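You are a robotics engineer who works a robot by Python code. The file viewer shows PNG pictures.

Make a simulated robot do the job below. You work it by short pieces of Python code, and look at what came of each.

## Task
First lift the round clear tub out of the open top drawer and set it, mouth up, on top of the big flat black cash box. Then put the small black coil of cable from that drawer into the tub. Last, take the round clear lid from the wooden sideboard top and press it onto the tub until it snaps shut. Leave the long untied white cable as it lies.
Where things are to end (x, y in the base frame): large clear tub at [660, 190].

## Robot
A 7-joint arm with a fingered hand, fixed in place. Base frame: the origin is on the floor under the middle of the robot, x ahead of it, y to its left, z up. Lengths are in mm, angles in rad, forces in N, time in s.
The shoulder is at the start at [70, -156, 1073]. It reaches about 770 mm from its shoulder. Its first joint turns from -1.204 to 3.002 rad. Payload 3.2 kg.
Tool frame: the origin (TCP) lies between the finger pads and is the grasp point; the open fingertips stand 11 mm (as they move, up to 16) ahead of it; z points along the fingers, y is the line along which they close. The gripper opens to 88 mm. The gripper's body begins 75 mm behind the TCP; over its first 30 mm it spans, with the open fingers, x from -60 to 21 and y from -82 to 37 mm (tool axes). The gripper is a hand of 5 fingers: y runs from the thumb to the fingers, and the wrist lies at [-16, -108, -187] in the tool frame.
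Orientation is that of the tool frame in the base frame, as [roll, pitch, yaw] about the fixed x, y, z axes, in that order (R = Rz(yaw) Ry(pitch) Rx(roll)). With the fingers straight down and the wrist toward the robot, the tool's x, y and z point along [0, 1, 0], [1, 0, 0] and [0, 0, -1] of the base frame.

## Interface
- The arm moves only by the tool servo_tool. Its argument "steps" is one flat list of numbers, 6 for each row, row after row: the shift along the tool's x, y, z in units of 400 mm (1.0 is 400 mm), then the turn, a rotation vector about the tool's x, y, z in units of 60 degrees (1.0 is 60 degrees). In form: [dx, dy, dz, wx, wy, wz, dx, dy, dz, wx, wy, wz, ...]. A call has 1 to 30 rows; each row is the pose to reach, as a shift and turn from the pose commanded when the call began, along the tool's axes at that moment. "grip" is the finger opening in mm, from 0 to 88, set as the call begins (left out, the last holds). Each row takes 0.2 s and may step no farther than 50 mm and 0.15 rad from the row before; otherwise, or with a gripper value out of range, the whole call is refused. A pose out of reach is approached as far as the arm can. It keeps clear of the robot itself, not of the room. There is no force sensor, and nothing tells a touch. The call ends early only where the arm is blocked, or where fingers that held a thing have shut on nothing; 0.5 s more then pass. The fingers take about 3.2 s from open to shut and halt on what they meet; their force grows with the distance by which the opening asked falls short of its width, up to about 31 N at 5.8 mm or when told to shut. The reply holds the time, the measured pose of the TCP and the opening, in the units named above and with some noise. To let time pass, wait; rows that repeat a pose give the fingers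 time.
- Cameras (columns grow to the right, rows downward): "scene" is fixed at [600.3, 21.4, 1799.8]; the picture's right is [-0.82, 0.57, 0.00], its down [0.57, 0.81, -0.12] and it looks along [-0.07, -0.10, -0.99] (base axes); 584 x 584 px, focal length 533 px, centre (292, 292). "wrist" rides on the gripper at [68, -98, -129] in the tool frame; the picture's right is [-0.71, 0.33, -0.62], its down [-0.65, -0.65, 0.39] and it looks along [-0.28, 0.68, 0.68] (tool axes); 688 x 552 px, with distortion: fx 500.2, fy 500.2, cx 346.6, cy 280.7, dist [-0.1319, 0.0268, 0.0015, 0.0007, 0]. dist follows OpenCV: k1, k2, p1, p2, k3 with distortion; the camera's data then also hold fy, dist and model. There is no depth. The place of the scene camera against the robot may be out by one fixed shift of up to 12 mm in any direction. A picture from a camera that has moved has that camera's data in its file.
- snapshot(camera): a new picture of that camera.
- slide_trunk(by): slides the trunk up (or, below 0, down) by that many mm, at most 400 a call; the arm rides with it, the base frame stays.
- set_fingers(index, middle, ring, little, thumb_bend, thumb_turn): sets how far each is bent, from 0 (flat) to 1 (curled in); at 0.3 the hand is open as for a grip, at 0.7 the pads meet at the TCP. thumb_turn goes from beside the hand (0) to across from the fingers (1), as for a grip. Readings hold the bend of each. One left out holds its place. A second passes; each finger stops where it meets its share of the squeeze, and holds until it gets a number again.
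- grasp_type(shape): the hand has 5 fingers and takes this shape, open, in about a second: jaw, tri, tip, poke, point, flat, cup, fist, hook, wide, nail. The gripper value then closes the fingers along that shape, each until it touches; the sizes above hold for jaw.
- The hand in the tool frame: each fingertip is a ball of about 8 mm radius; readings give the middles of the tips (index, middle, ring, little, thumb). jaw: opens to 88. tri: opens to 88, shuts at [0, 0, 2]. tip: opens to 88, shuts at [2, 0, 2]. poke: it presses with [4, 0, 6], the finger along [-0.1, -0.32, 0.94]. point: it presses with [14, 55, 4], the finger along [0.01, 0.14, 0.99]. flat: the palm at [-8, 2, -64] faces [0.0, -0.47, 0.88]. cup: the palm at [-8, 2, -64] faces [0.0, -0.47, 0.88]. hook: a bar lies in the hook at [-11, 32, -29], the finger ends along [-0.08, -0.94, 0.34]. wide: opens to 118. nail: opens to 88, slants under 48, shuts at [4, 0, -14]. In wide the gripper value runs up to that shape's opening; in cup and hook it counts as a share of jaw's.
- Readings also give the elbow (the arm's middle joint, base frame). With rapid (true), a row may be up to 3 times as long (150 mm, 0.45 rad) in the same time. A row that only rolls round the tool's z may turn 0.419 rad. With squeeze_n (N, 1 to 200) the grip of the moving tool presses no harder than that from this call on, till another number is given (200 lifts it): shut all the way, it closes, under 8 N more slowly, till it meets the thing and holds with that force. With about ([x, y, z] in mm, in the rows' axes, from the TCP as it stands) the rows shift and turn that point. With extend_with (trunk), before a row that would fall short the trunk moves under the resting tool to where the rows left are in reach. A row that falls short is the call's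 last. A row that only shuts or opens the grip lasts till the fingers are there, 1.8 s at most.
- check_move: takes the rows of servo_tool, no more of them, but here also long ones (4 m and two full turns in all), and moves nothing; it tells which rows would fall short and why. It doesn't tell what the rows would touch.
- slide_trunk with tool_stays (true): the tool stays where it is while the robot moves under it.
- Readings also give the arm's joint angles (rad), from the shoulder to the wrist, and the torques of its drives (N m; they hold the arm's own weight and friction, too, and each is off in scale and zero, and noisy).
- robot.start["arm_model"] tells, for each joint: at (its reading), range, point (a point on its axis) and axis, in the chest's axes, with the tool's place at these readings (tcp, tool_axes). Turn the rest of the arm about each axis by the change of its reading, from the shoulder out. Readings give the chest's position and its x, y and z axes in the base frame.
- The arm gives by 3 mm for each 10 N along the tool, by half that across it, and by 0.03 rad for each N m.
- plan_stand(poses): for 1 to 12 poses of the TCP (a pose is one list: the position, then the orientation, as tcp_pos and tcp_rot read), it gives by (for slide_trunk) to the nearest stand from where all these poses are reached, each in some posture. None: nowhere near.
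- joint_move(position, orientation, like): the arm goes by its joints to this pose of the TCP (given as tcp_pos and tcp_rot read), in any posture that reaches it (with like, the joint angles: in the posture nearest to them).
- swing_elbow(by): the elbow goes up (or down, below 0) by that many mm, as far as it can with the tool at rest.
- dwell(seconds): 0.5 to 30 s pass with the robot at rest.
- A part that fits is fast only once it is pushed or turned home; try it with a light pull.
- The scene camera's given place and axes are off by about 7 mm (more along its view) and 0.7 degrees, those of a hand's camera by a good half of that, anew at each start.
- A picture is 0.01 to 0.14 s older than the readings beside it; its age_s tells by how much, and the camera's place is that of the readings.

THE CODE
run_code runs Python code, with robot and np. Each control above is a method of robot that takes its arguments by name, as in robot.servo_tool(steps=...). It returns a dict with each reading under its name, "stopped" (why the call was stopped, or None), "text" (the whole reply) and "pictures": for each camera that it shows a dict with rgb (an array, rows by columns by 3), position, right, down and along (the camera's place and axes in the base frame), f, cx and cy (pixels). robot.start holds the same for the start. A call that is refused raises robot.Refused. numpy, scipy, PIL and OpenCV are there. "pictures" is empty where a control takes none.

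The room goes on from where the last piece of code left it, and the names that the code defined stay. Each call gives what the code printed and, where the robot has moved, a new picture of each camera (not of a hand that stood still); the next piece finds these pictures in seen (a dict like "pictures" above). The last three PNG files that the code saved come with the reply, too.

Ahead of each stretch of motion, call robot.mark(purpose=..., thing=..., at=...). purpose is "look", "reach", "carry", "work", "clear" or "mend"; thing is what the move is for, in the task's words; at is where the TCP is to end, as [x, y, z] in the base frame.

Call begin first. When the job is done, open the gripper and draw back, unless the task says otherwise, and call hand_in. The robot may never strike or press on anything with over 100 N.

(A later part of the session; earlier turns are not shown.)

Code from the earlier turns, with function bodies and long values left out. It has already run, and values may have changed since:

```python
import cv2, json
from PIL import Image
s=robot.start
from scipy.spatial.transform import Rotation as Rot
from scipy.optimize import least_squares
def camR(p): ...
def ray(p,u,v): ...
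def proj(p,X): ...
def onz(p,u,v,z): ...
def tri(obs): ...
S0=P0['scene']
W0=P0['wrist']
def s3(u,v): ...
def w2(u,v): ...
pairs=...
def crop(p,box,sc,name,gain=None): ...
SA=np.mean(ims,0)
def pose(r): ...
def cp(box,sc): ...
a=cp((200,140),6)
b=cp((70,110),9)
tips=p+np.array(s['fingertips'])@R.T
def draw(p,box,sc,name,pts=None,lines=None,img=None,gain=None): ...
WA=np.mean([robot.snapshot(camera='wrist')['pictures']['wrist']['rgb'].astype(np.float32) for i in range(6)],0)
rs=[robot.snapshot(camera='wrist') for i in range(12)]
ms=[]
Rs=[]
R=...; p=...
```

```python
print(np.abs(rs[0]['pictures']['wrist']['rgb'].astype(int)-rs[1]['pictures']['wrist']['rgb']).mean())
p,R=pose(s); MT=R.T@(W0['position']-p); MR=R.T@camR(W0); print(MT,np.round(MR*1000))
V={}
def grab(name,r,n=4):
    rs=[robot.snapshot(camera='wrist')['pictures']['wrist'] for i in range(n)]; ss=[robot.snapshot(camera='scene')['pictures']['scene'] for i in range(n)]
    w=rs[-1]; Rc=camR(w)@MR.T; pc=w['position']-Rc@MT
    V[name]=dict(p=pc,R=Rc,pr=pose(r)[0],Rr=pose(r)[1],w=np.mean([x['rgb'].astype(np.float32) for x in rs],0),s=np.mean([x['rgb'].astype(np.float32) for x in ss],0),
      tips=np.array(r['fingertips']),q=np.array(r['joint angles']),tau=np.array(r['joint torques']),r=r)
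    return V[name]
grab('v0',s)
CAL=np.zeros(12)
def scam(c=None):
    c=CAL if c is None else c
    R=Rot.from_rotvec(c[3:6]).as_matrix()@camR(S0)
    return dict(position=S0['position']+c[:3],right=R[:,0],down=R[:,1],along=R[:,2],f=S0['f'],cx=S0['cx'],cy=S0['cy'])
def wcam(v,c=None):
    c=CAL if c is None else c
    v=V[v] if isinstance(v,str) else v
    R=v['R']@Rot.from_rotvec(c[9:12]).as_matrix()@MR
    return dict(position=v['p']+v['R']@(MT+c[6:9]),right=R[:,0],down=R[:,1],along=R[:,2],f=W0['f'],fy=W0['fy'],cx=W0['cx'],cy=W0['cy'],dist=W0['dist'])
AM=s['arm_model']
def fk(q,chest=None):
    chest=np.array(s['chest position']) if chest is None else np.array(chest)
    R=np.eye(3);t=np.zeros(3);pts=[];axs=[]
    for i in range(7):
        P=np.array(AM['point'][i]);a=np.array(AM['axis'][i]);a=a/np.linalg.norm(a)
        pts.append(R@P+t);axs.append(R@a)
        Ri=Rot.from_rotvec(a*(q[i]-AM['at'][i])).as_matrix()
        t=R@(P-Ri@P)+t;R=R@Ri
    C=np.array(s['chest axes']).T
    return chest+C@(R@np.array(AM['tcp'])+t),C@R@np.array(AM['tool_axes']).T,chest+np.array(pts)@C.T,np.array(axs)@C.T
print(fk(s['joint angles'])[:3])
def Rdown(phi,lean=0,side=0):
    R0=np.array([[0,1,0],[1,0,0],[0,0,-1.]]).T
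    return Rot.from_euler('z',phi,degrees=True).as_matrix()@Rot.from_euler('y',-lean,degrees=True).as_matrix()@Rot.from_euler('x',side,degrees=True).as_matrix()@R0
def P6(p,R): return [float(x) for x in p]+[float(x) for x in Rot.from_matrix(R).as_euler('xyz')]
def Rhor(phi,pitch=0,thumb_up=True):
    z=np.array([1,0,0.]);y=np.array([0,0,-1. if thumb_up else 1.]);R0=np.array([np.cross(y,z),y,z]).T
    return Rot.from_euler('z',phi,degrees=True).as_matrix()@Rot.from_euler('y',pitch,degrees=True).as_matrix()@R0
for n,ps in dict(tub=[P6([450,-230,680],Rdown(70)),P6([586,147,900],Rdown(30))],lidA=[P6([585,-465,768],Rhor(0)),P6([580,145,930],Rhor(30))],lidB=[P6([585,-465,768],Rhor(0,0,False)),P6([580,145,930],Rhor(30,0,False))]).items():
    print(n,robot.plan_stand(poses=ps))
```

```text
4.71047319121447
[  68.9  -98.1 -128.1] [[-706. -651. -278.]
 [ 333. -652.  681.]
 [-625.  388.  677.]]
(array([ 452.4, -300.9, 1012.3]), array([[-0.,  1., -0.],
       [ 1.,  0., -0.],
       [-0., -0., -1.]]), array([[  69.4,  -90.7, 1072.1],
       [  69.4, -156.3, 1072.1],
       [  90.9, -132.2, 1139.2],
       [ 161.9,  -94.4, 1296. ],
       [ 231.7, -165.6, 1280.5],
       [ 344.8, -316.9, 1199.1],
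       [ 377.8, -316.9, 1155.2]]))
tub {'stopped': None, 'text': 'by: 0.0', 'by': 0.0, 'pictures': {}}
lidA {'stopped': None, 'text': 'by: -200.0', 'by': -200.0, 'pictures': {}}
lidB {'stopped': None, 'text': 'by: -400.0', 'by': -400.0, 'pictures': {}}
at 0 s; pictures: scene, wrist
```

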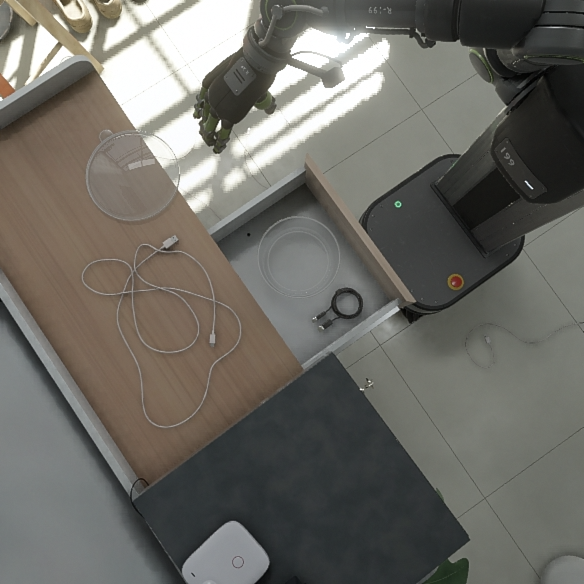

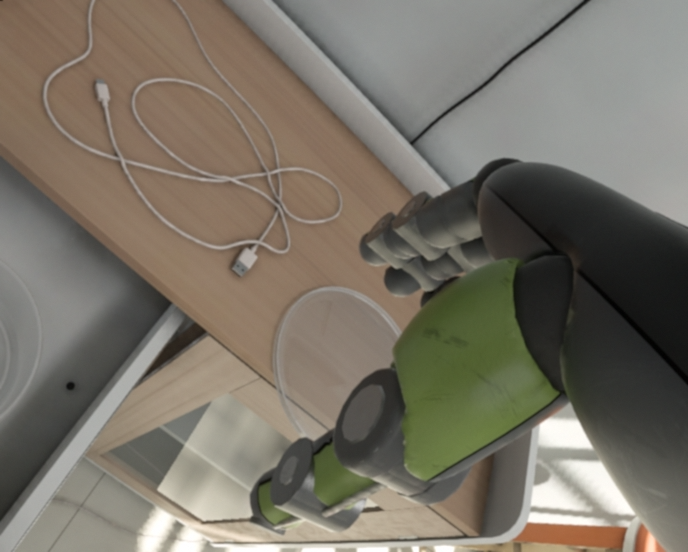

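```python
from scipy.spatial.transform import Slerp
from scipy.ndimage import gaussian_filter1d
CMD=[np.array([453.0,-301.2,1012.7]),Rdown(0)]
def path(wps,v=35,w=0.11,smooth=0.8,start=None,ease=True):
    st=CMD if start is None else start
    P=[st[0]]+[np.array(p,float) for p,R in wps]; Rr=[st[1]]+[R for p,R in wps]
    T=[0]
    for i in range(1,len(P)):
        T.append(T[-1]+max(np.linalg.norm(P[i]-P[i-1])/v,Rot.from_matrix(Rr[i-1].T@Rr[i]).magnitude()/w,1e-3))
    T=np.array(T);L=T[-1];sl=Slerp(T,Rot.from_matrix(Rr));P=np.array(P)
    ta=min(2.0,L) if ease else 1e-6
    n=int(np.ceil(L+ta-1e-3));tt=np.linspace(0,L+ta,n+1)[1:]
    u=np.where(tt<ta,tt**2/2/ta,np.where(tt>L,L-(L+ta-tt)**2/2/ta,tt-ta/2));u=np.clip(u,0,L)
    out=[]
    for x in u:
        h=min(smooth,x,L-x);xs=np.clip(np.linspace(x-h,x+h,9),0,L)
        out.append((np.array([np.interp(xs,T,P[:,k]).mean() for k in range(3)]),sl(xs).mean().as_matrix()))
    return out
def rows(ps):
    o=[]
    for p,R in ps: o+=list(CMD[1].T@(p-CMD[0])/400)+list(Rot.from_matrix(CMD[1].T@R).as_rotvec()/np.radians(60))
    return [float(x) for x in o]
def show(r):
    p,R=pose(r)
    print('stopped',r['stopped'],'t',r['clock'],'pos',p,'err',p-CMD[0],'roterr(mrad)',1000*Rot.from_matrix(R@CMD[1].T).as_rotvec(),'open',r['opening'])
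    print(' q',r['joint angles'],'tau',r['joint torques'],'elbow',r['elbow'],'chest',r['chest position']);print(' bend',r['bend'],'tips',r['fingertips'])
def run(ps,**kw):
    global last
    assert len(ps)<=30,len(ps)
    r=robot.servo_tool(steps=rows(ps),**kw); CMD[0],CMD[1]=ps[-1][0].copy(),ps[-1][1].copy(); last=r; show(r)
    if r['stopped']: print(r['text'])
    return r
def chk(ps): print(len(ps),robot.check_move(steps=rows(ps))['text'])
chk(path([([450,-250,880],Rdown(50)),([450,-232,750],Rdown(70)),([450,-232,675],Rdown(70))]))
robot.mark(purpose='reach',thing='round clear tub',at=[450,-232,680])
r=run(path([([450,-250,880],Rdown(50))]),grip=46)
print(r['text'])
grab('v1',r)
crop(V['v1']['w'],(0,0,688,552),2,'a.png');crop(V['v1']['s'],(150,0,450,300),5,'b.png');
```

```text
16 every row is in reach
fingertips at the last pose, as now bent (base frame): [[459.0, -181.0, 676.0], [477.0, -186.0, 672.0], [494.0, -193.0, 676.0], [509.0, -203.0, 695.0], [432.0, -281.0, 673.0]]
stopped None t 2.5 pos [ 451.2 -248.7  879.7] err [ 1.2  1.3 -0.3] roterr(mrad) [ 3.5  4.9 -0.5] open 48.5
 q [2.588, 0.106, -0.539, 1.878, -2.039, 0.965, 0.988] tau [10.84, -4.68, 0.46, -3.6, 0.54, 0.54, -0.03] elbow [219.0, -196.1, 1272.2] chest [0.1, -2.0, 1071.9]
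 bend [0.51, 0.49, 0.49, 0.5, 0.48, 1.0] tips [[9.3, 31.0, 3.4], [-9.8, 30.3, 3.1], [-28.3, 30.7, 0.7], [-43.6, 31.0, -13.3], [0.2, -30.9, 1.2]]
clock: 2.5
tcp_pos: [451.2, -248.7, 879.7]
tcp_rot: [3.142, -0.006, 2.443]
opening: 48.5
shape: jaw
bend: [0.51, 0.49, 0.49, 0.5, 0.48, 1.0]
fingertips: [[9.3, 31.0, 3.4], [-9.8, 30.3, 3.1], [-28.3, 30.7, 0.7], [-43.6, 31.0, -13.3], [0.2, -30.9, 1.2]]
joint angles: [2.588, 0.106, -0.539, 1.878, -2.039, 0.965, 0.988]
joint torques: [10.84, -4.68, 0.46, -3.6, 0.54, 0.54, -0.03]
elbow: [219.0, -196.1, 1272.2]
joints allow a turn about the tool's z of: [4.538, -2.618]
trunk travel left (down, up): [-698.0, 142.0]
chest position: [0.1, -2.0, 1071.9]
chest axes: [[1.0, 0.0, -0.0007], [0.0, 1.0, 0.0013], [0.0007, -0.0013, 1.0]]
at 2 s; pictures: scene, wrist, a.png, b.png
```

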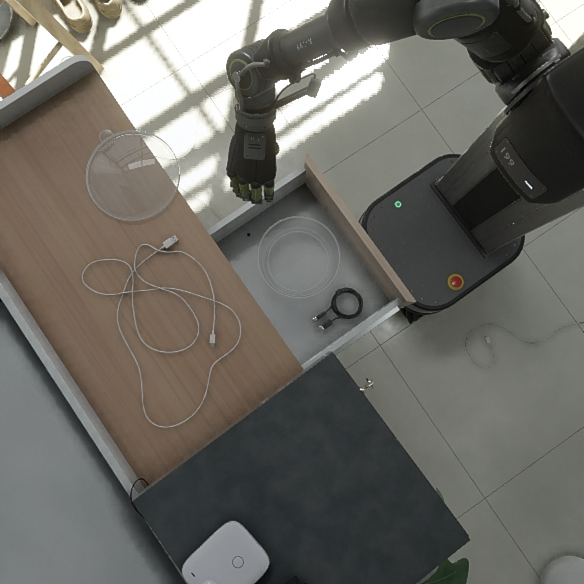

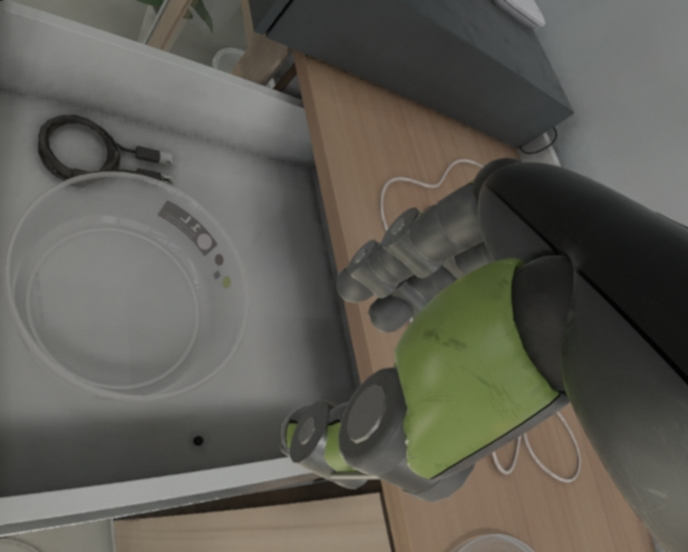

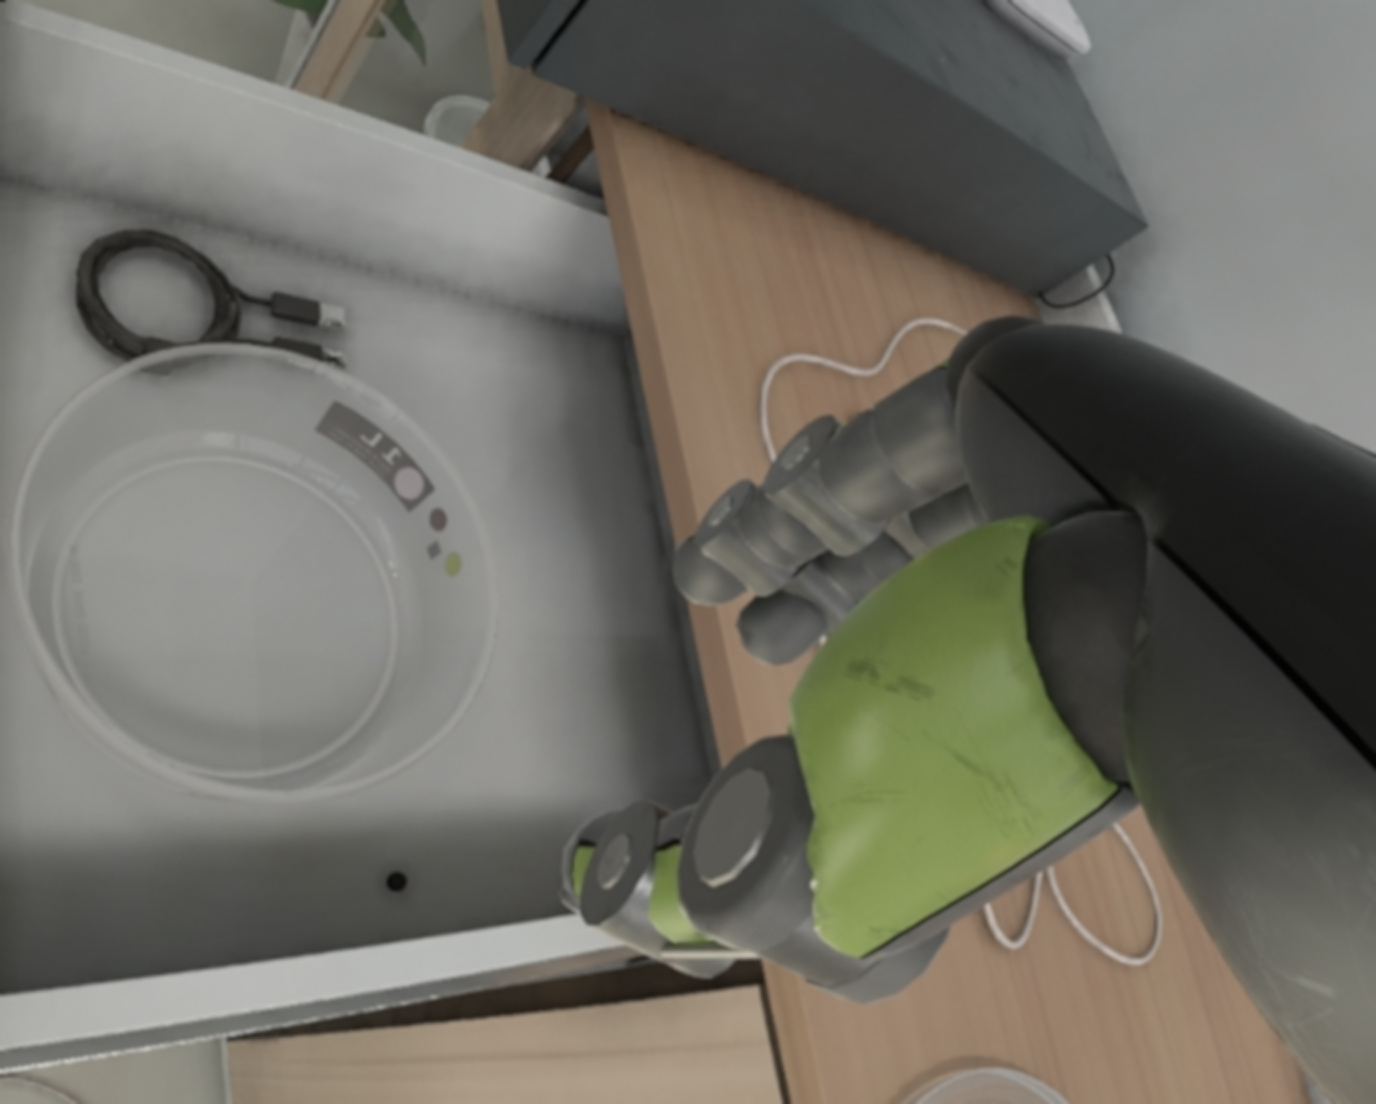

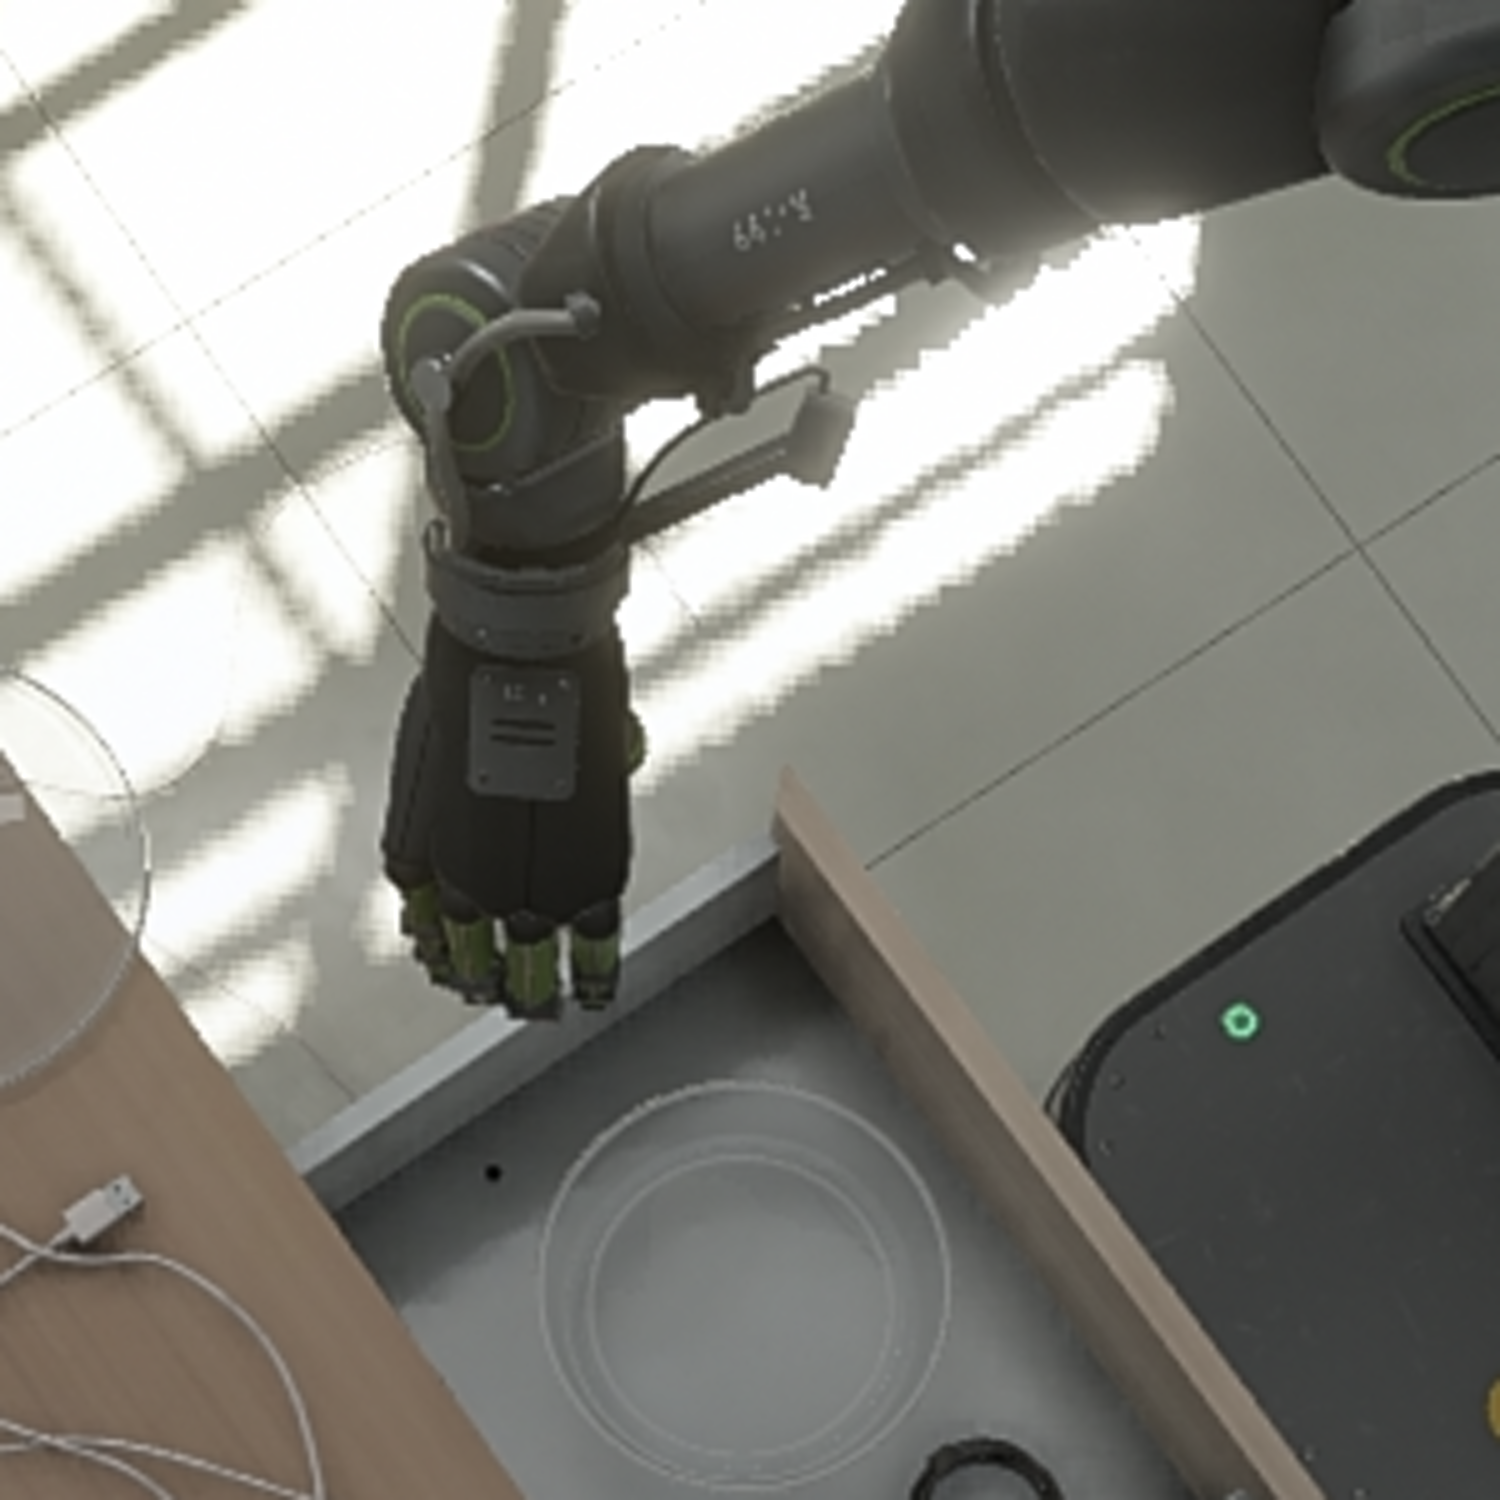

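```python
from scipy.ndimage import map_coordinates, gaussian_filter
def gray(im): return im.mean(2)
def ridge_ellipse(im,pts,n=72,hw=3,sign=1,sig=0.8,rng=None,thr=0.4):
    g=gaussian_filter(gray(im),0.5)
    (cx,cy),(A,B),an=cv2.fitEllipse(np.array(pts,np.float32));an=np.radians(an)
    M=np.array([[np.cos(an),-np.sin(an)],[np.sin(an),np.cos(an)]]);out=[]
    for t in np.linspace(0,2*np.pi,n,endpoint=False):
        p=np.array([cx,cy])+M@[A/2*np.cos(t),B/2*np.sin(t)];nn=M@[np.cos(t)/A,np.sin(t)/B];nn/=np.linalg.norm(nn);tg=np.array([-nn[1],nn[0]])
        if not(4<p[0]<g.shape[1]-5 and 4<p[1]<g.shape[0]-5):continue
        if rng and not rng(*p):continue
        d=np.arange(-hw-4,hw+4.01,.1)
        pr=np.mean([map_coordinates(g,(p[:,None]+nn[:,None]*d+tg[:,None]*k)[::-1],order=3,mode='nearest',prefilter=False) for k in(-2,-1,0,1,2)],0)
        q=-sign*np.gradient(np.gradient(gaussian_filter1d(pr,sig*10),.1),.1);q[np.abs(d)>hw]=-1e9;i=q.argmax()
        if q[i]>thr and abs(d[i])<hw-.15: out.append(p+nn*d[i])
    return np.array(out)
def blob(im,u,v,r=6,sign=-1):
    g=gray(im);x0,y0=int(round(u)),int(round(v));c=g[y0-r:y0+r+1,x0-r:x0+r+1];c=sign*(c-np.median(np.r_[c[0],c[-1],c[:,0],c[:,-1]]));c=np.clip(c-.3*c.max(),0,None)
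    yy,xx=np.mgrid[-r:r+1,-r:r+1];return (x0+(c*xx).sum()/c.sum(),y0+(c*yy).sum()/c.sum())
def mark(im,box,sc,name,*sets,gain=None):
    c=crop(im,box,sc,name,gain).copy()
    for i,S in enumerate(sets):
        for q in (np.array(S).reshape(-1,2)-np.array(box[:2])+.5)*sc-.5:
            if np.all(np.abs(q)<1e4): cv2.circle(c,(int(round(q[0])),int(round(q[1]))),2,[(255,0,0),(0,255,0),(0,120,255),(255,255,0),(255,0,255)][i%5],-1)
    Image.fromarray(c).save(name)
W1=V['v1']['w']
CIR={}
CIR['rim']={'S':ridge_ellipse(SA,[a(*x) for x in[(350,700),(838,700),(594,458),(594,946),(420,528),(768,530),(768,872),(420,872)]],hw=1.5,sig=.5),
 'v1':ridge_ellipse(W1,[w2(*x) for x in[(17,540),(60,418),(220,349),(400,415),(494,600),(440,735),(290,797),(150,767),(55,670)]]),
 'v0':np.array([w2(*x) for x in[(30,541),(66,596),(82,665),(66,745),(25,810)]])}
CIR['bot']={'S':ridge_ellipse(SA,[a(*x) for x in[(410,725),(773,725),(590,547),(590,906),(463,598),(720,600),(720,853),(463,853)]],hw=1.5,sig=.5),
 'v1':ridge_ellipse(W1,[w2(*x) for x in[(57,605),(95,505),(215,459),(340,510),(395,620),(350,730),(235,774),(110,725)]])}
mark(W1,(0,100,280,460),4,'a.png',CIR['rim']['v1'],CIR['bot']['v1'])
mark(SA,(240,200,380,345),9,'b.png',CIR['rim']['S'],CIR['bot']['S'])
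c1=crop(SA,(215,50,265,100),14,'c.png',.5);c2=crop(V['v1']['s'],(230,122,280,172),14,'c.png',.5)
c3=crop(SA,(115,465,165,515),14,'c.png',.5);c4=crop(W1,(500,70,600,170),7,'c.png',.5)
Image.fromarray(np.vstack([np.hstack([c1,c2]),np.hstack([c3,c4])])).save('c.png')
```

```text
at 2 s; pictures: a.png, b.png, c.png
```

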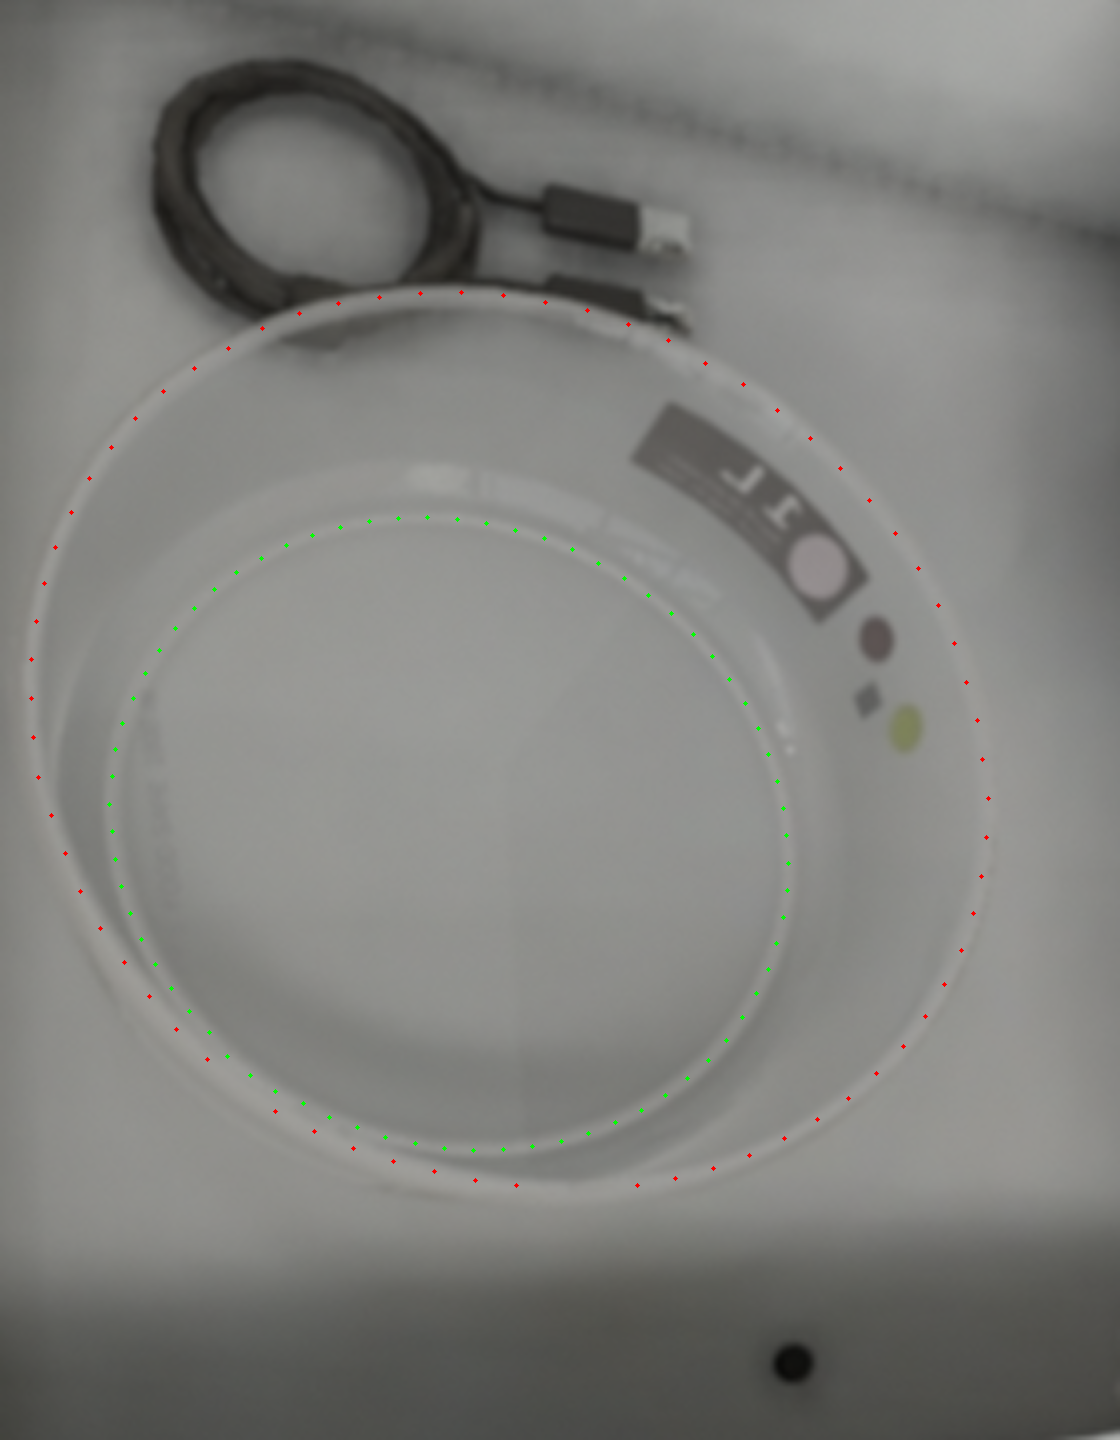

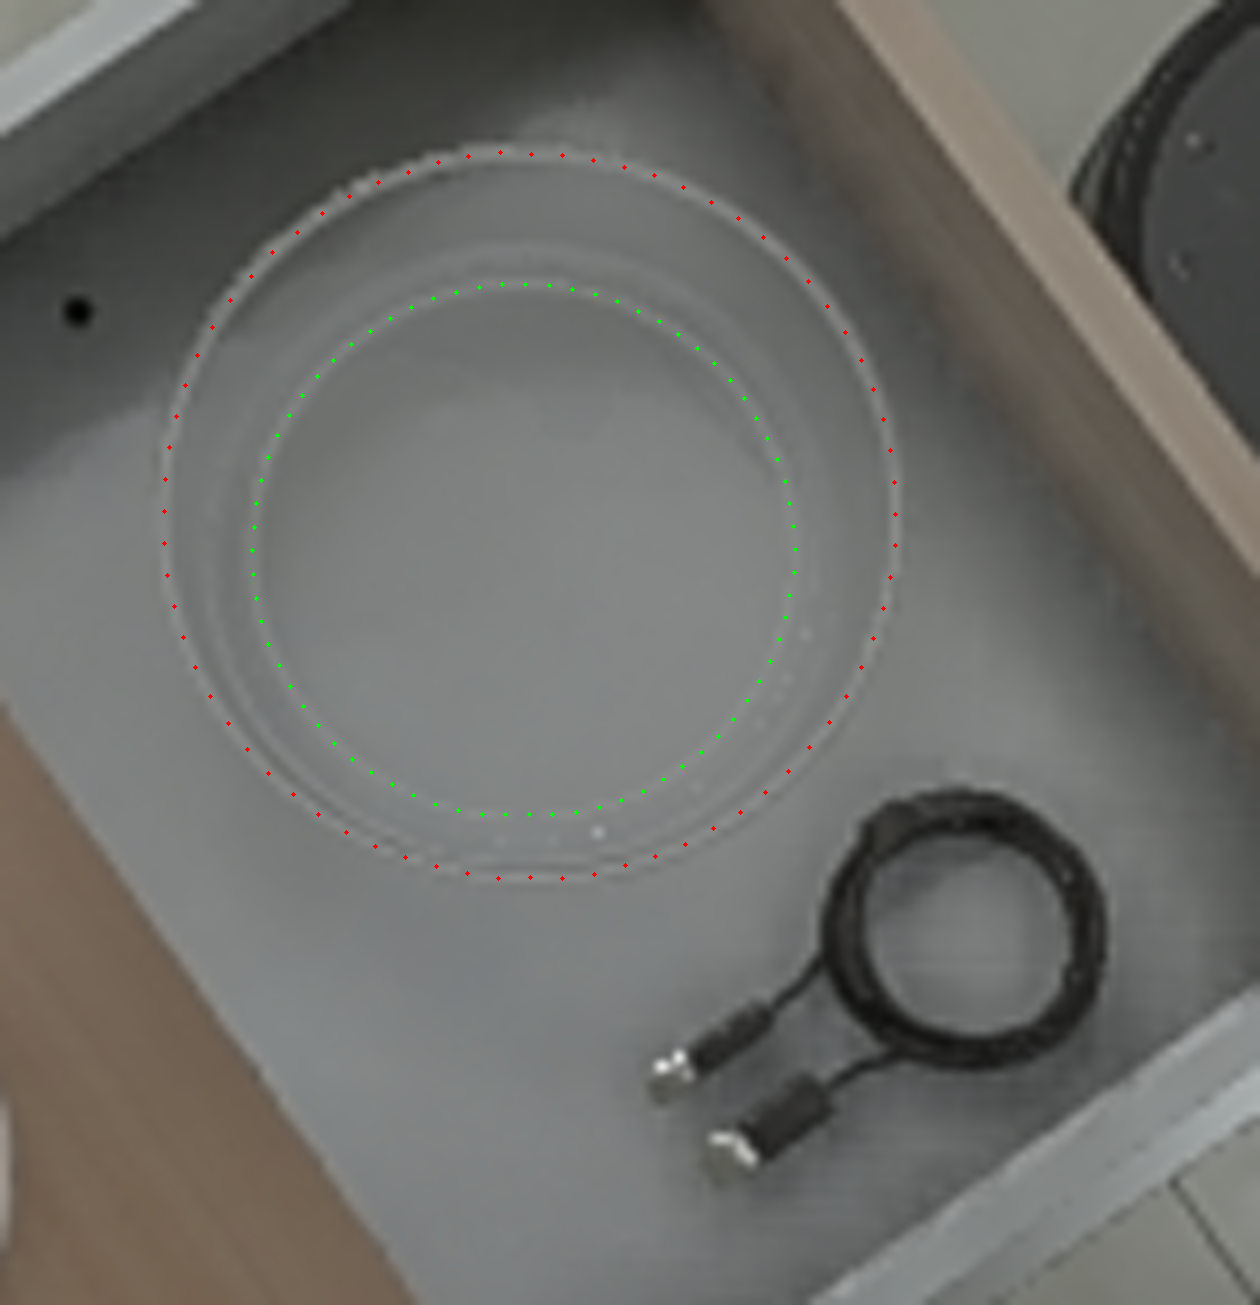

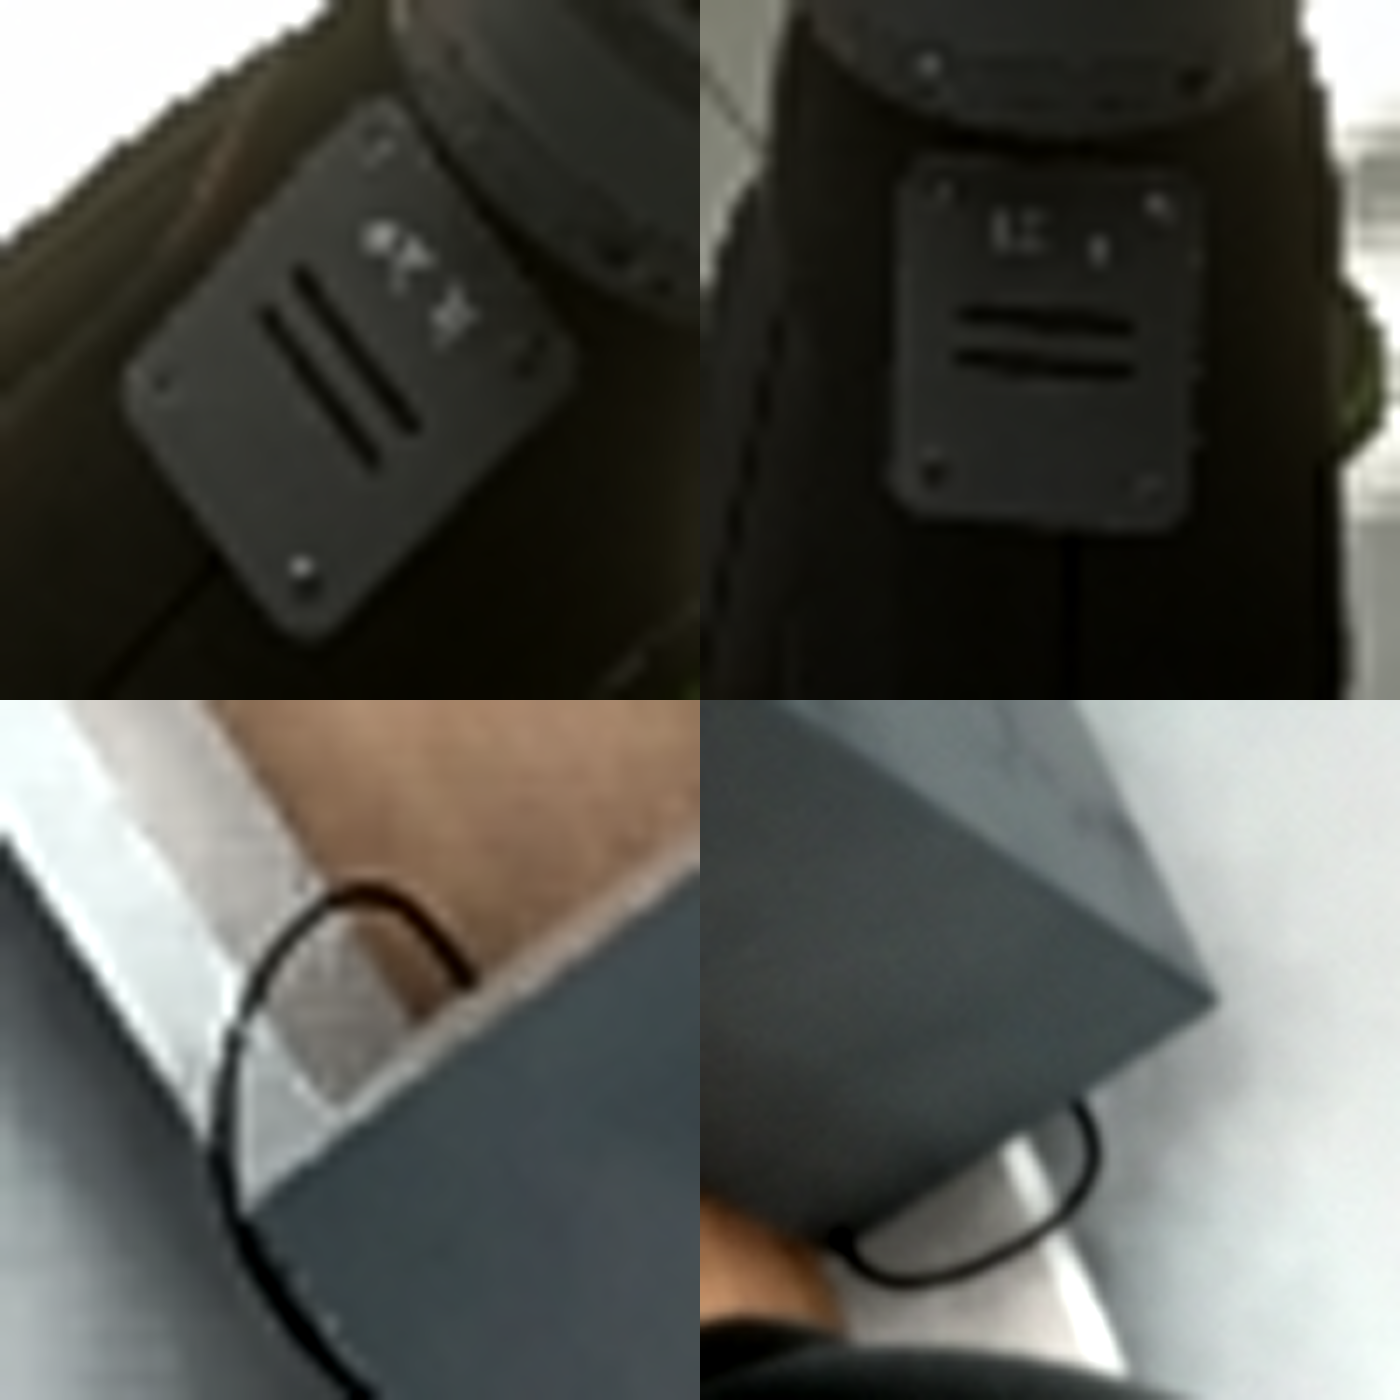

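```python
from scipy.spatial import cKDTree
def rays(p,uv):
    uv=np.array(uv,float).reshape(-1,2)
    if 'dist' in p:
        K=np.array([[p['f'],0,p['cx']],[0,p['fy'],p['cy']],[0,0,1]])
        x=cv2.undistortPointsIter(uv[:,None],K,np.array(p['dist'],float),None,None,(3,30,1e-9))[:,0]
    else: x=(uv-[p['cx'],p['cy']])/p['f']
    return np.c_[x,np.ones(len(x))]@camR(p).T
def onzs(p,uv,z):
    d=rays(p,uv);return p['position']+d*((z-p['position'][2])/d[:,2])[:,None]
def steger(g,sig,thr):
    d=lambda o:gaussian_filter(g,sig,order=o,truncate=6)
    gx,gy,gxx,gyy,gxy=d((0,1)),d((1,0)),d((0,2)),d((2,0)),d((1,1))
    H=np.stack([np.stack([gxx,gxy],-1),np.stack([gxy,gyy],-1)],-1);ev,U=np.linalg.eigh(H);l=ev[...,0];n=U[...,0]
    t=-(gx*n[...,0]+gy*n[...,1])/np.minimum(l,-1e-6)
    m=(l<-thr)&(np.abs(t*n[...,0])<.55)&(np.abs(t*n[...,1])<.55)&(np.abs(ev[...,1])<.25*np.abs(l))
    yy,xx=np.nonzero(m);return np.c_[xx,yy]+n[m]*t[m][:,None],n[m]
cs,cn=steger(SA[...,2].astype(float),1.0,6);X=onzs(S0,cs,762);m=(X[:,0]>605)&(X[:,0]<880)&(X[:,1]>-350)&(X[:,1]<15);cs,cn=cs[m],cn[m]
CAB={}
def addcab(v):
    q,_=steger(V[v]['w'][...,2].astype(float),1.6,4);X=onzs(wcam(v),q,G.get('zc',[762])[0])
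    m=(X[:,0]>620)&(X[:,0]<890)&(X[:,1]>-360)&(X[:,1]<15);CAB[v]=q[m]
G={}
addcab('v0');addcab('v1')
PT={k:{'S':s3(*pairs[k][0]),'v0':w2(*pairs[k][1])} for k in['usbA','usbC','x1','x3','x4','x5']}
PT['dot']={'S':blob(SA,248.2,234.2,4),'v0':blob(V['v0']['w'],70,386,8),'v1':blob(W1,198,441,9)}
PT['boxc']={'S':cp((115,465),14)(236,515),'v1':cp((500,70),7)(520,298)}
PT['plugA']={'S':cp((240,200),9)(785,1117),'v1':cp((0,100),4)(593,215)}
PT['coil']={'S':cp((240,200),9)(964,930),'v1':cp((0,100),4)(316,200)}
TP={'slot':{'v0':cp((215,50),14)(340,370),'v1':cp((230,122),14)(345,343)}}
# known tool points: (camera, view, tool point, pixel, sigma px)
KP=[('w','v0',V['v0']['tips'][0],w2(751,499),3),('w','v0',V['v0']['tips'][1],w2(801,561),3),('w','v1',V['v1']['tips'][0],w2(709,570),3),('w','v1',V['v1']['tips'][1],w2(773,628),3),
    ('s','v0',V['v0']['tips'][0],cp((170,20),8)(385,1030),2),('s','v0',V['v0']['tips'][4],cp((170,20),8)(797,710),2)]
G.update({k:tri([(S0 if v=='S' else wcam(v),*uv) for v,uv in o.items()])[0] for k,o in PT.items()})
G.update(rim=np.array([478,-150,700,86.]),bot=np.array([478,-150,635,67.]),slot=np.array([-10,-10,-120.]),zc=np.array([762.]),cal=np.zeros(12))
EXTRA=[lambda g,cam:(g['rim'][:2]-g['bot'][:2])/.2]
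def circres(c,uv,C):
    X=onzs(c,uv,C[2]);d=X[:,:2]-C[:2];t=np.arctan2(d[:,1],d[:,0])
    f=lambda t:proj(c,np.c_[C[0]+C[3]*np.cos(t),C[1]+C[3]*np.sin(t),np.full(len(t),C[2])])
    p0=f(t);tg=f(t+.01)-p0;tg/=np.linalg.norm(tg,axis=1)[:,None];e=uv-p0
    return e[:,0]*tg[:,1]-e[:,1]*tg[:,0]
def BA(views,cable=True,verbose=True):
    global CAL
    for v in views: G.setdefault('d'+v,np.zeros(6)); V[v].setdefault('p0',V[v]['p'].copy()); V[v].setdefault('R0',V[v]['R'].copy())
    for k,o in PT.items():
        if k not in G: G[k]=tri([(scam() if v=='S' else wcam(v),*uv) for v,uv in o.items()])[0]
    keys=list(G);idx=np.cumsum([0]+[len(G[k]) for k in keys])
    un=lambda x:{k:x[idx[i]:idx[i+1]] for i,k in enumerate(keys)}
    def cams(g):
        c=g['cal']*np.array([1,1,1,.001,.001,.001]*2)
        vs={v:dict(p=V[v]['p0']+g['d'+v][:3],R=Rot.from_rotvec(g['d'+v][3:]*.001).as_matrix()@V[v]['R0']) for v in views}
        cam={v:wcam(vs[v],c) for v in views};cam['S']=scam(c);return c,vs,cam
    M={}
    if cable:
        _,_,cam=cams(G);T=cKDTree(cs)
        for v,q in CAB.items():
            d,i=T.query(proj(cam['S'],onzs(cam[v],q,G['zc'][0])));m=d<1.6;M[v]=(q[m],i[m])
    def res(x,parts=False):
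        g=un(x);c,vs,cam=cams(g);o={}
        o['cal']=g['cal']/np.array([7,7,10,8,8,8,3,3,3,5,5,5])
        for v in views:o['d'+v]=g['d'+v]/np.array([.5,.5,.5,2,2,2])
        for k,ob in PT.items(): o[k]=np.concatenate([(proj(cam[v],g[k])[0]-uv)/((.5 if v=='S' else 1.2)*(.4 if k=='dot' else 3 if k=='coil' else 1)) for v,uv in ob.items()])
        for k,ob in TP.items(): o[k]=np.concatenate([(proj(cam['S'],vs[v]['p']+vs[v]['R']@g[k])[0]-uv)/.4 for v,uv in ob.items()])
        o['KP']=np.concatenate([(proj(cam[v if w=='w' else 'S'],vs[v]['p']+vs[v]['R']@t)[0]-uv)/sg for w,v,t,uv,sg in KP])
        for k,ob in CIR.items():
            for v,uv in ob.items(): o[k+v]=circres(cam[v],uv,g[k])/((.7 if v=='S' else 1.6))
        for v,(q,i) in M.items(): o['cab'+v]=((proj(cam['S'],onzs(cam[v],q,g['zc'][0]))-cs[i])*cn[i]).sum(1)/1.5
        for i,f in enumerate(EXTRA): o['ex%d'%i]=np.atleast_1d(f(g,cam))
        return o if parts else np.concatenate(list(o.values()))
    so=least_squares(res,np.concatenate([G[k] for k in keys]),loss='soft_l1',f_scale=1.5,diff_step=None,x_scale='jac',max_nfev=25)
    sd=un(np.sqrt(np.diag(np.linalg.pinv(so.jac.T@so.jac))));G.update(un(so.x));CAL,vs,_=cams(G)
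    for v in views: V[v].update(vs[v])
    if verbose:
        for k in keys: print(k,G[k],'+-',sd[k])
        print({k:(len(x),round(float(np.sqrt(np.mean(x**2))),2)) for k,x in res(so.x,True).items() if len(x)})
BA(['v0','v1'],False,False);G['zc'][0]=np.mean([G[k][2] for k in['x1','x3','x4','x5']]);BA(['v0','v1'],True,False);BA(['v0','v1'])
```

```text
code9:72: RuntimeWarning: invalid value encountered in sqrt
  sd=un(np.sqrt(np.diag(np.linalg.pinv(so.jac.T@so.jac))));G.update(un(so.x));CAL,vs,_=cams(G)
usbA [ 662.  -288.4  762.3] +- [2.4 1.5 3.3]
usbC [699.1 -83.  758.2] +- [2.7 1.9 3. ]
x1 [ 655.5 -142.9  754.1] +- [2.4 1.6 3.2]
x3 [ 682.3 -285.9  763.3] +- [2.6 1.7 3.7]
x4 [ 776.6 -250.1  755.3] +- [3.1 1.9 3.5]
x5 [ 791.9 -258.   755.9] +- [3.1 1.9 3.3]
dot [ 513.7 -244.1  615.5] +- [1.5 0.9 3.4]
boxc [960.6  77.3 849.6] +- [4.5 3.3 2.8]
plugA [486.7  23.4 620.2] +- [2.  2.4 3.7]
coil [423.4  11.2 619.7] +- [2.8 3.8 6.9]
rim [ 457.1 -129.9  670.9   87.9] +- [1.4 1.3 2.8 0.6]
bot [ 457.1 -130.1  616.    67.9] +- [1.4 1.3 3.2 0.5]
slot [ -13.6  -16.5 -114. ] +- [1.2 1.2 3.9]
zc [756.5] +- [2.2]
cal [-5.5 -4.8  3.9 19.   2.3 -5.8 -4.7  0.3  4.   1.3 -5.1 -2.3] +- [3.5 3.6 5.5 3.1 2.8 4.5 0.9 1.1 1.2 2.  1.9 4.3]
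dv0 [-0.2 -0.2  0.1  0.5  1.2 -0.8] +- [0.5 0.5 0.5 1.7 1.8 1.7]
dv1 [ 0.2  0.2 -0.1  0.2 -1.7  1.3] +- [0.5 0.5 0.5 1.7 1.9 1.7]
{'cal': (12, 1.05), 'dv0': (6, 0.4), 'dv1': (6, 0.53), 'usbA': (4, 0.47), 'usbC': (4, 0.11), 'x1': (4, 0.76), 'x3': (4, 1.49), 'x4': (4, 1.17), 'x5': (4, 0.51), 'dot': (6, 0.32), 'boxc': (4, 0.5), 'plugA': (4, 0.16), 'coil': (4, 0.08), 'slot': (4, 0.1), 'KP': (12, 0.51), 'rimS': (72, 0.18), 'rimv1': (69, 0.4), 'rimv0': (5, 1.03), 'botS': (72, 0.17), 'botv1': (72, 0.16), 'cabv0': (1555, 0.2), 'cabv1': (373, 0.21), 'ex0': (2, 0.45)}
at 2 s; pictures: none, as the robot has not moved
```

```python
SC=scam();C1=wcam('v1')
for n,uv,z in [('coil',a(883,980),622),('coilL',a(788,980),622),('coilR',a(978,980),622),('plug1',a(675,1085),620),('plug2',a(712,1140),620),
 ('front1',a(645,80),735),('front2',a(1295,970),735),('front3',a(1250,965),735),('sideR',a(635,178),690),('sideR2',a(65,570),690),('floorc',a(633,258),615),('sideL',a(1180,950),690),('sideL2',a(605,1355),690),
 ('edge1',a(0,485),755),('edge2',a(622,1380),755),('lidL',b(142,600),763),('lidR',b(992,580),763),('lidT',b(560,178),763),('lidB',b(560,998),763),('tab',b(295,185),760),('e',b(590,175),755),('e2',b(970,715),755),
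 ('box1',s3(997,1055),850),('box2',s3(1410,1618),850),('box3',s3(398,1503),850),('white',s3(700,1565),880),('white2',s3(808,1685),880),('key',s3(1120,1160),810),('key2',s3(1103,1135),810)]:
    print(n,onz(SC,*uv,z))
for n,uv,z in [('floorL',w2(0,176),615),('floorL2',w2(600,328),615),('topL',w2(0,25),690),('topL2',w2(605,215),690),('topR',w2(0,995),690),('topR2',w2(570,915),690),('edge',w2(612,112),755),('edge2',w2(745,745),755),('boxbot',w2(510,62),755),('boxbot2',w2(1037,295),755)]:
    print(n,onz(C1,*uv,z))
phi=65;u=np.array([np.cos(np.radians(phi)),np.sin(np.radians(phi)),0]);Rg=Rdown(phi)
pg=np.array([*G['rim'][:2],G['rim'][2]-22])-u*85.5+Rg[:,0]*5
print(pg,'cam',pg+Rg@MT,'thumb base',pg+Rg@[10,-82,-75],'thumb',pg+Rg@[0,-55,-30])
```

```text
coil [423.3  11.6 622. ]
coilL [452.2  -8.8 622. ]
coilR [394.3  31.9 622. ]
plug1 [509.   -1.2 620. ]
plug2 [509.6  23.3 620. ]
front1 [ 324.1 -289.   735. ]
front2 [324.   89.2 735. ]
front3 [335.5  79.1 735. ]
sideR [ 336.8 -274.2  690. ]
sideR2 [ 585.  -273.1  690. ]
floorc [ 338.3 -268.5  615. ]
sideL [341.6  63.4 690. ]
sideL2 [587.9  62.  690. ]
edge1 [ 587.1 -292.5  755. ]
edge2 [588.4  69.1 755. ]
lidL [ 723.5 -495.9  763. ]
lidR [ 566.3 -391.7  763. ]
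lidT [ 593.8 -524.5  763. ]
lidB [ 697.3 -367.2  763. ]
tab [ 643.5 -558.7  760. ]
e [ 587.8 -525.4  755. ]
e2 [ 587.5 -371.7  755. ]
box1 [528.5  67.6 850. ]
box2 [521.8 465.5 850. ]
box3 [958.8  76.9 850. ]
white [829.4 199.5 880. ]
white2 [817.  286.3 880. ]
key [501.3 165.5 810. ]
key2 [500.9 147.2 810. ]
floorL [356.   63.6 615. ]
floorL2 [677.2  64.8 615. ]
topL [344.9  70.8 690. ]
topL2 [630.9  76.6 690. ]
topR [ 366.1 -270.4  690. ]
topR2 [ 544.6 -270.8  690. ]
edge [588.4  71.6 755. ]
edge2 [ 584.7 -227.1  755. ]
boxbot [533.8  75.8 755. ]
boxbot2 [973.   87.8 755. ]
[ 416.4 -205.3  648.9] cam [ 312.5 -265.1  777.1] thumb base [ 372.7 -275.4  723.9] thumb [ 393.2 -255.2  678.9]
at 2 s; pictures: none, as the robot has not moved
```

```python
def tcam(): return wcam(dict(p=np.zeros(3),R=np.eye(3)))
def onx(uv,x):
    o,d=ray(tcam(),*uv);return o+d*(x-o[0])/d[0]
for n,uv in dict(thIP=(615,860),thMP=(732,828),ixDIP=(722,510),ixPIP=(797,452),ixtip=(709,570)).items():
    print(n,[onx(w2(*uv),x) for x in(9,13,18)])
for n,uv in dict(back1=(715,975),back2=(860,1000),back3=(940,950),back4=(1130,805)).items():
    print(n,[onx(w2(*uv),x) for x in(-10,0,8)])
```

```text
thIP [array([  9. , -38. , -13.8]), array([ 13. , -42.3, -21.8]), array([ 18. , -47.8, -31.8])]
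thMP [array([  9. , -38.6, -37.8]), array([ 13. , -42.9, -44. ]), array([ 18. , -48.3, -51.8])]
ixDIP [array([ 9. , 52.2,  8.4]), array([13. , 41.3, -1.2]), array([ 18. ,  27.7, -13.2])]
ixPIP [array([  9. ,  56.7, -12.2]), array([ 13. ,  45.5, -20.3]), array([ 18. ,  31.5, -30.5])]
ixtip [array([ 9. , 28.8,  0.7]), array([13. , 19.6, -8.3]), array([ 18. ,   8.2, -19.6])]
back1 [array([-10. , -44.2, -17. ]), array([  0. , -51.5, -31.4]), array([  8. , -57.2, -43. ])]
back2 [array([-10. , -50.4, -44.8]), array([  0. , -56.8, -55.5]), array([  8. , -61.9, -64.1])]
back3 [array([-10. , -45.6, -54.8]), array([  0. , -52.7, -64.2]), array([  8. , -58.3, -71.6])]
back4 [array([-10. , -32.7, -76.3]), array([  0. , -41.5, -82.7]), array([  8. , -48.5, -87.9])]
at 2 s; pictures: none, as the robot has not moved
```

```python
phi=60;u=np.array([np.cos(np.radians(phi)),np.sin(np.radians(phi)),0]);Rg=Rdown(phi,8)
pg=np.array([*G['rim'][:2],655])-u*84.5+Rg[:,0]*5
ps=path([(pg+[0,0,70]-u*5,Rg),(pg,Rg)],v=28);chk(ps)
robot.mark(purpose='reach',thing='round clear tub',at=[float(x) for x in pg])
r=run(ps)
grab('v2',r)
crop(V['v2']['w'],(0,0,688,552),2,'a.png');crop(V['v2']['s'],(180,60,460,340),5,'b.png');
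```

```text
11 every row is in reach
fingertips at the last pose, as now bent (base frame): [[418.0, -169.0, 656.0], [435.0, -178.0, 657.0], [450.0, -187.0, 660.0], [463.0, -197.0, 672.0], [395.0, -226.0, 649.0]]
stopped None t 5.8 pos [ 409.7 -200.7  654.8] err [-0.8 -0.1 -0.2] roterr(mrad) [-1.  -1.7 -4. ] open 48.5
 q [1.922, 0.548, -0.136, 1.677, -1.808, 0.761, 0.278] tau [12.1, -3.89, 2.13, -0.73, 0.34, 0.77, -0.08] elbow [276.7, -288.5, 1117.6] chest [0.1, -2.2, 1071.5]
 bend [0.51, 0.49, 0.49, 0.5, 0.47, 1.0] tips [[9.3, 31.0, 3.4], [-9.8, 30.3, 3.1], [-28.3, 30.7, 0.7], [-43.6, 31.0, -13.3], [0.2, -30.9, 1.2]]
at 6 s; pictures: scene, wrist, a.png, b.png
```

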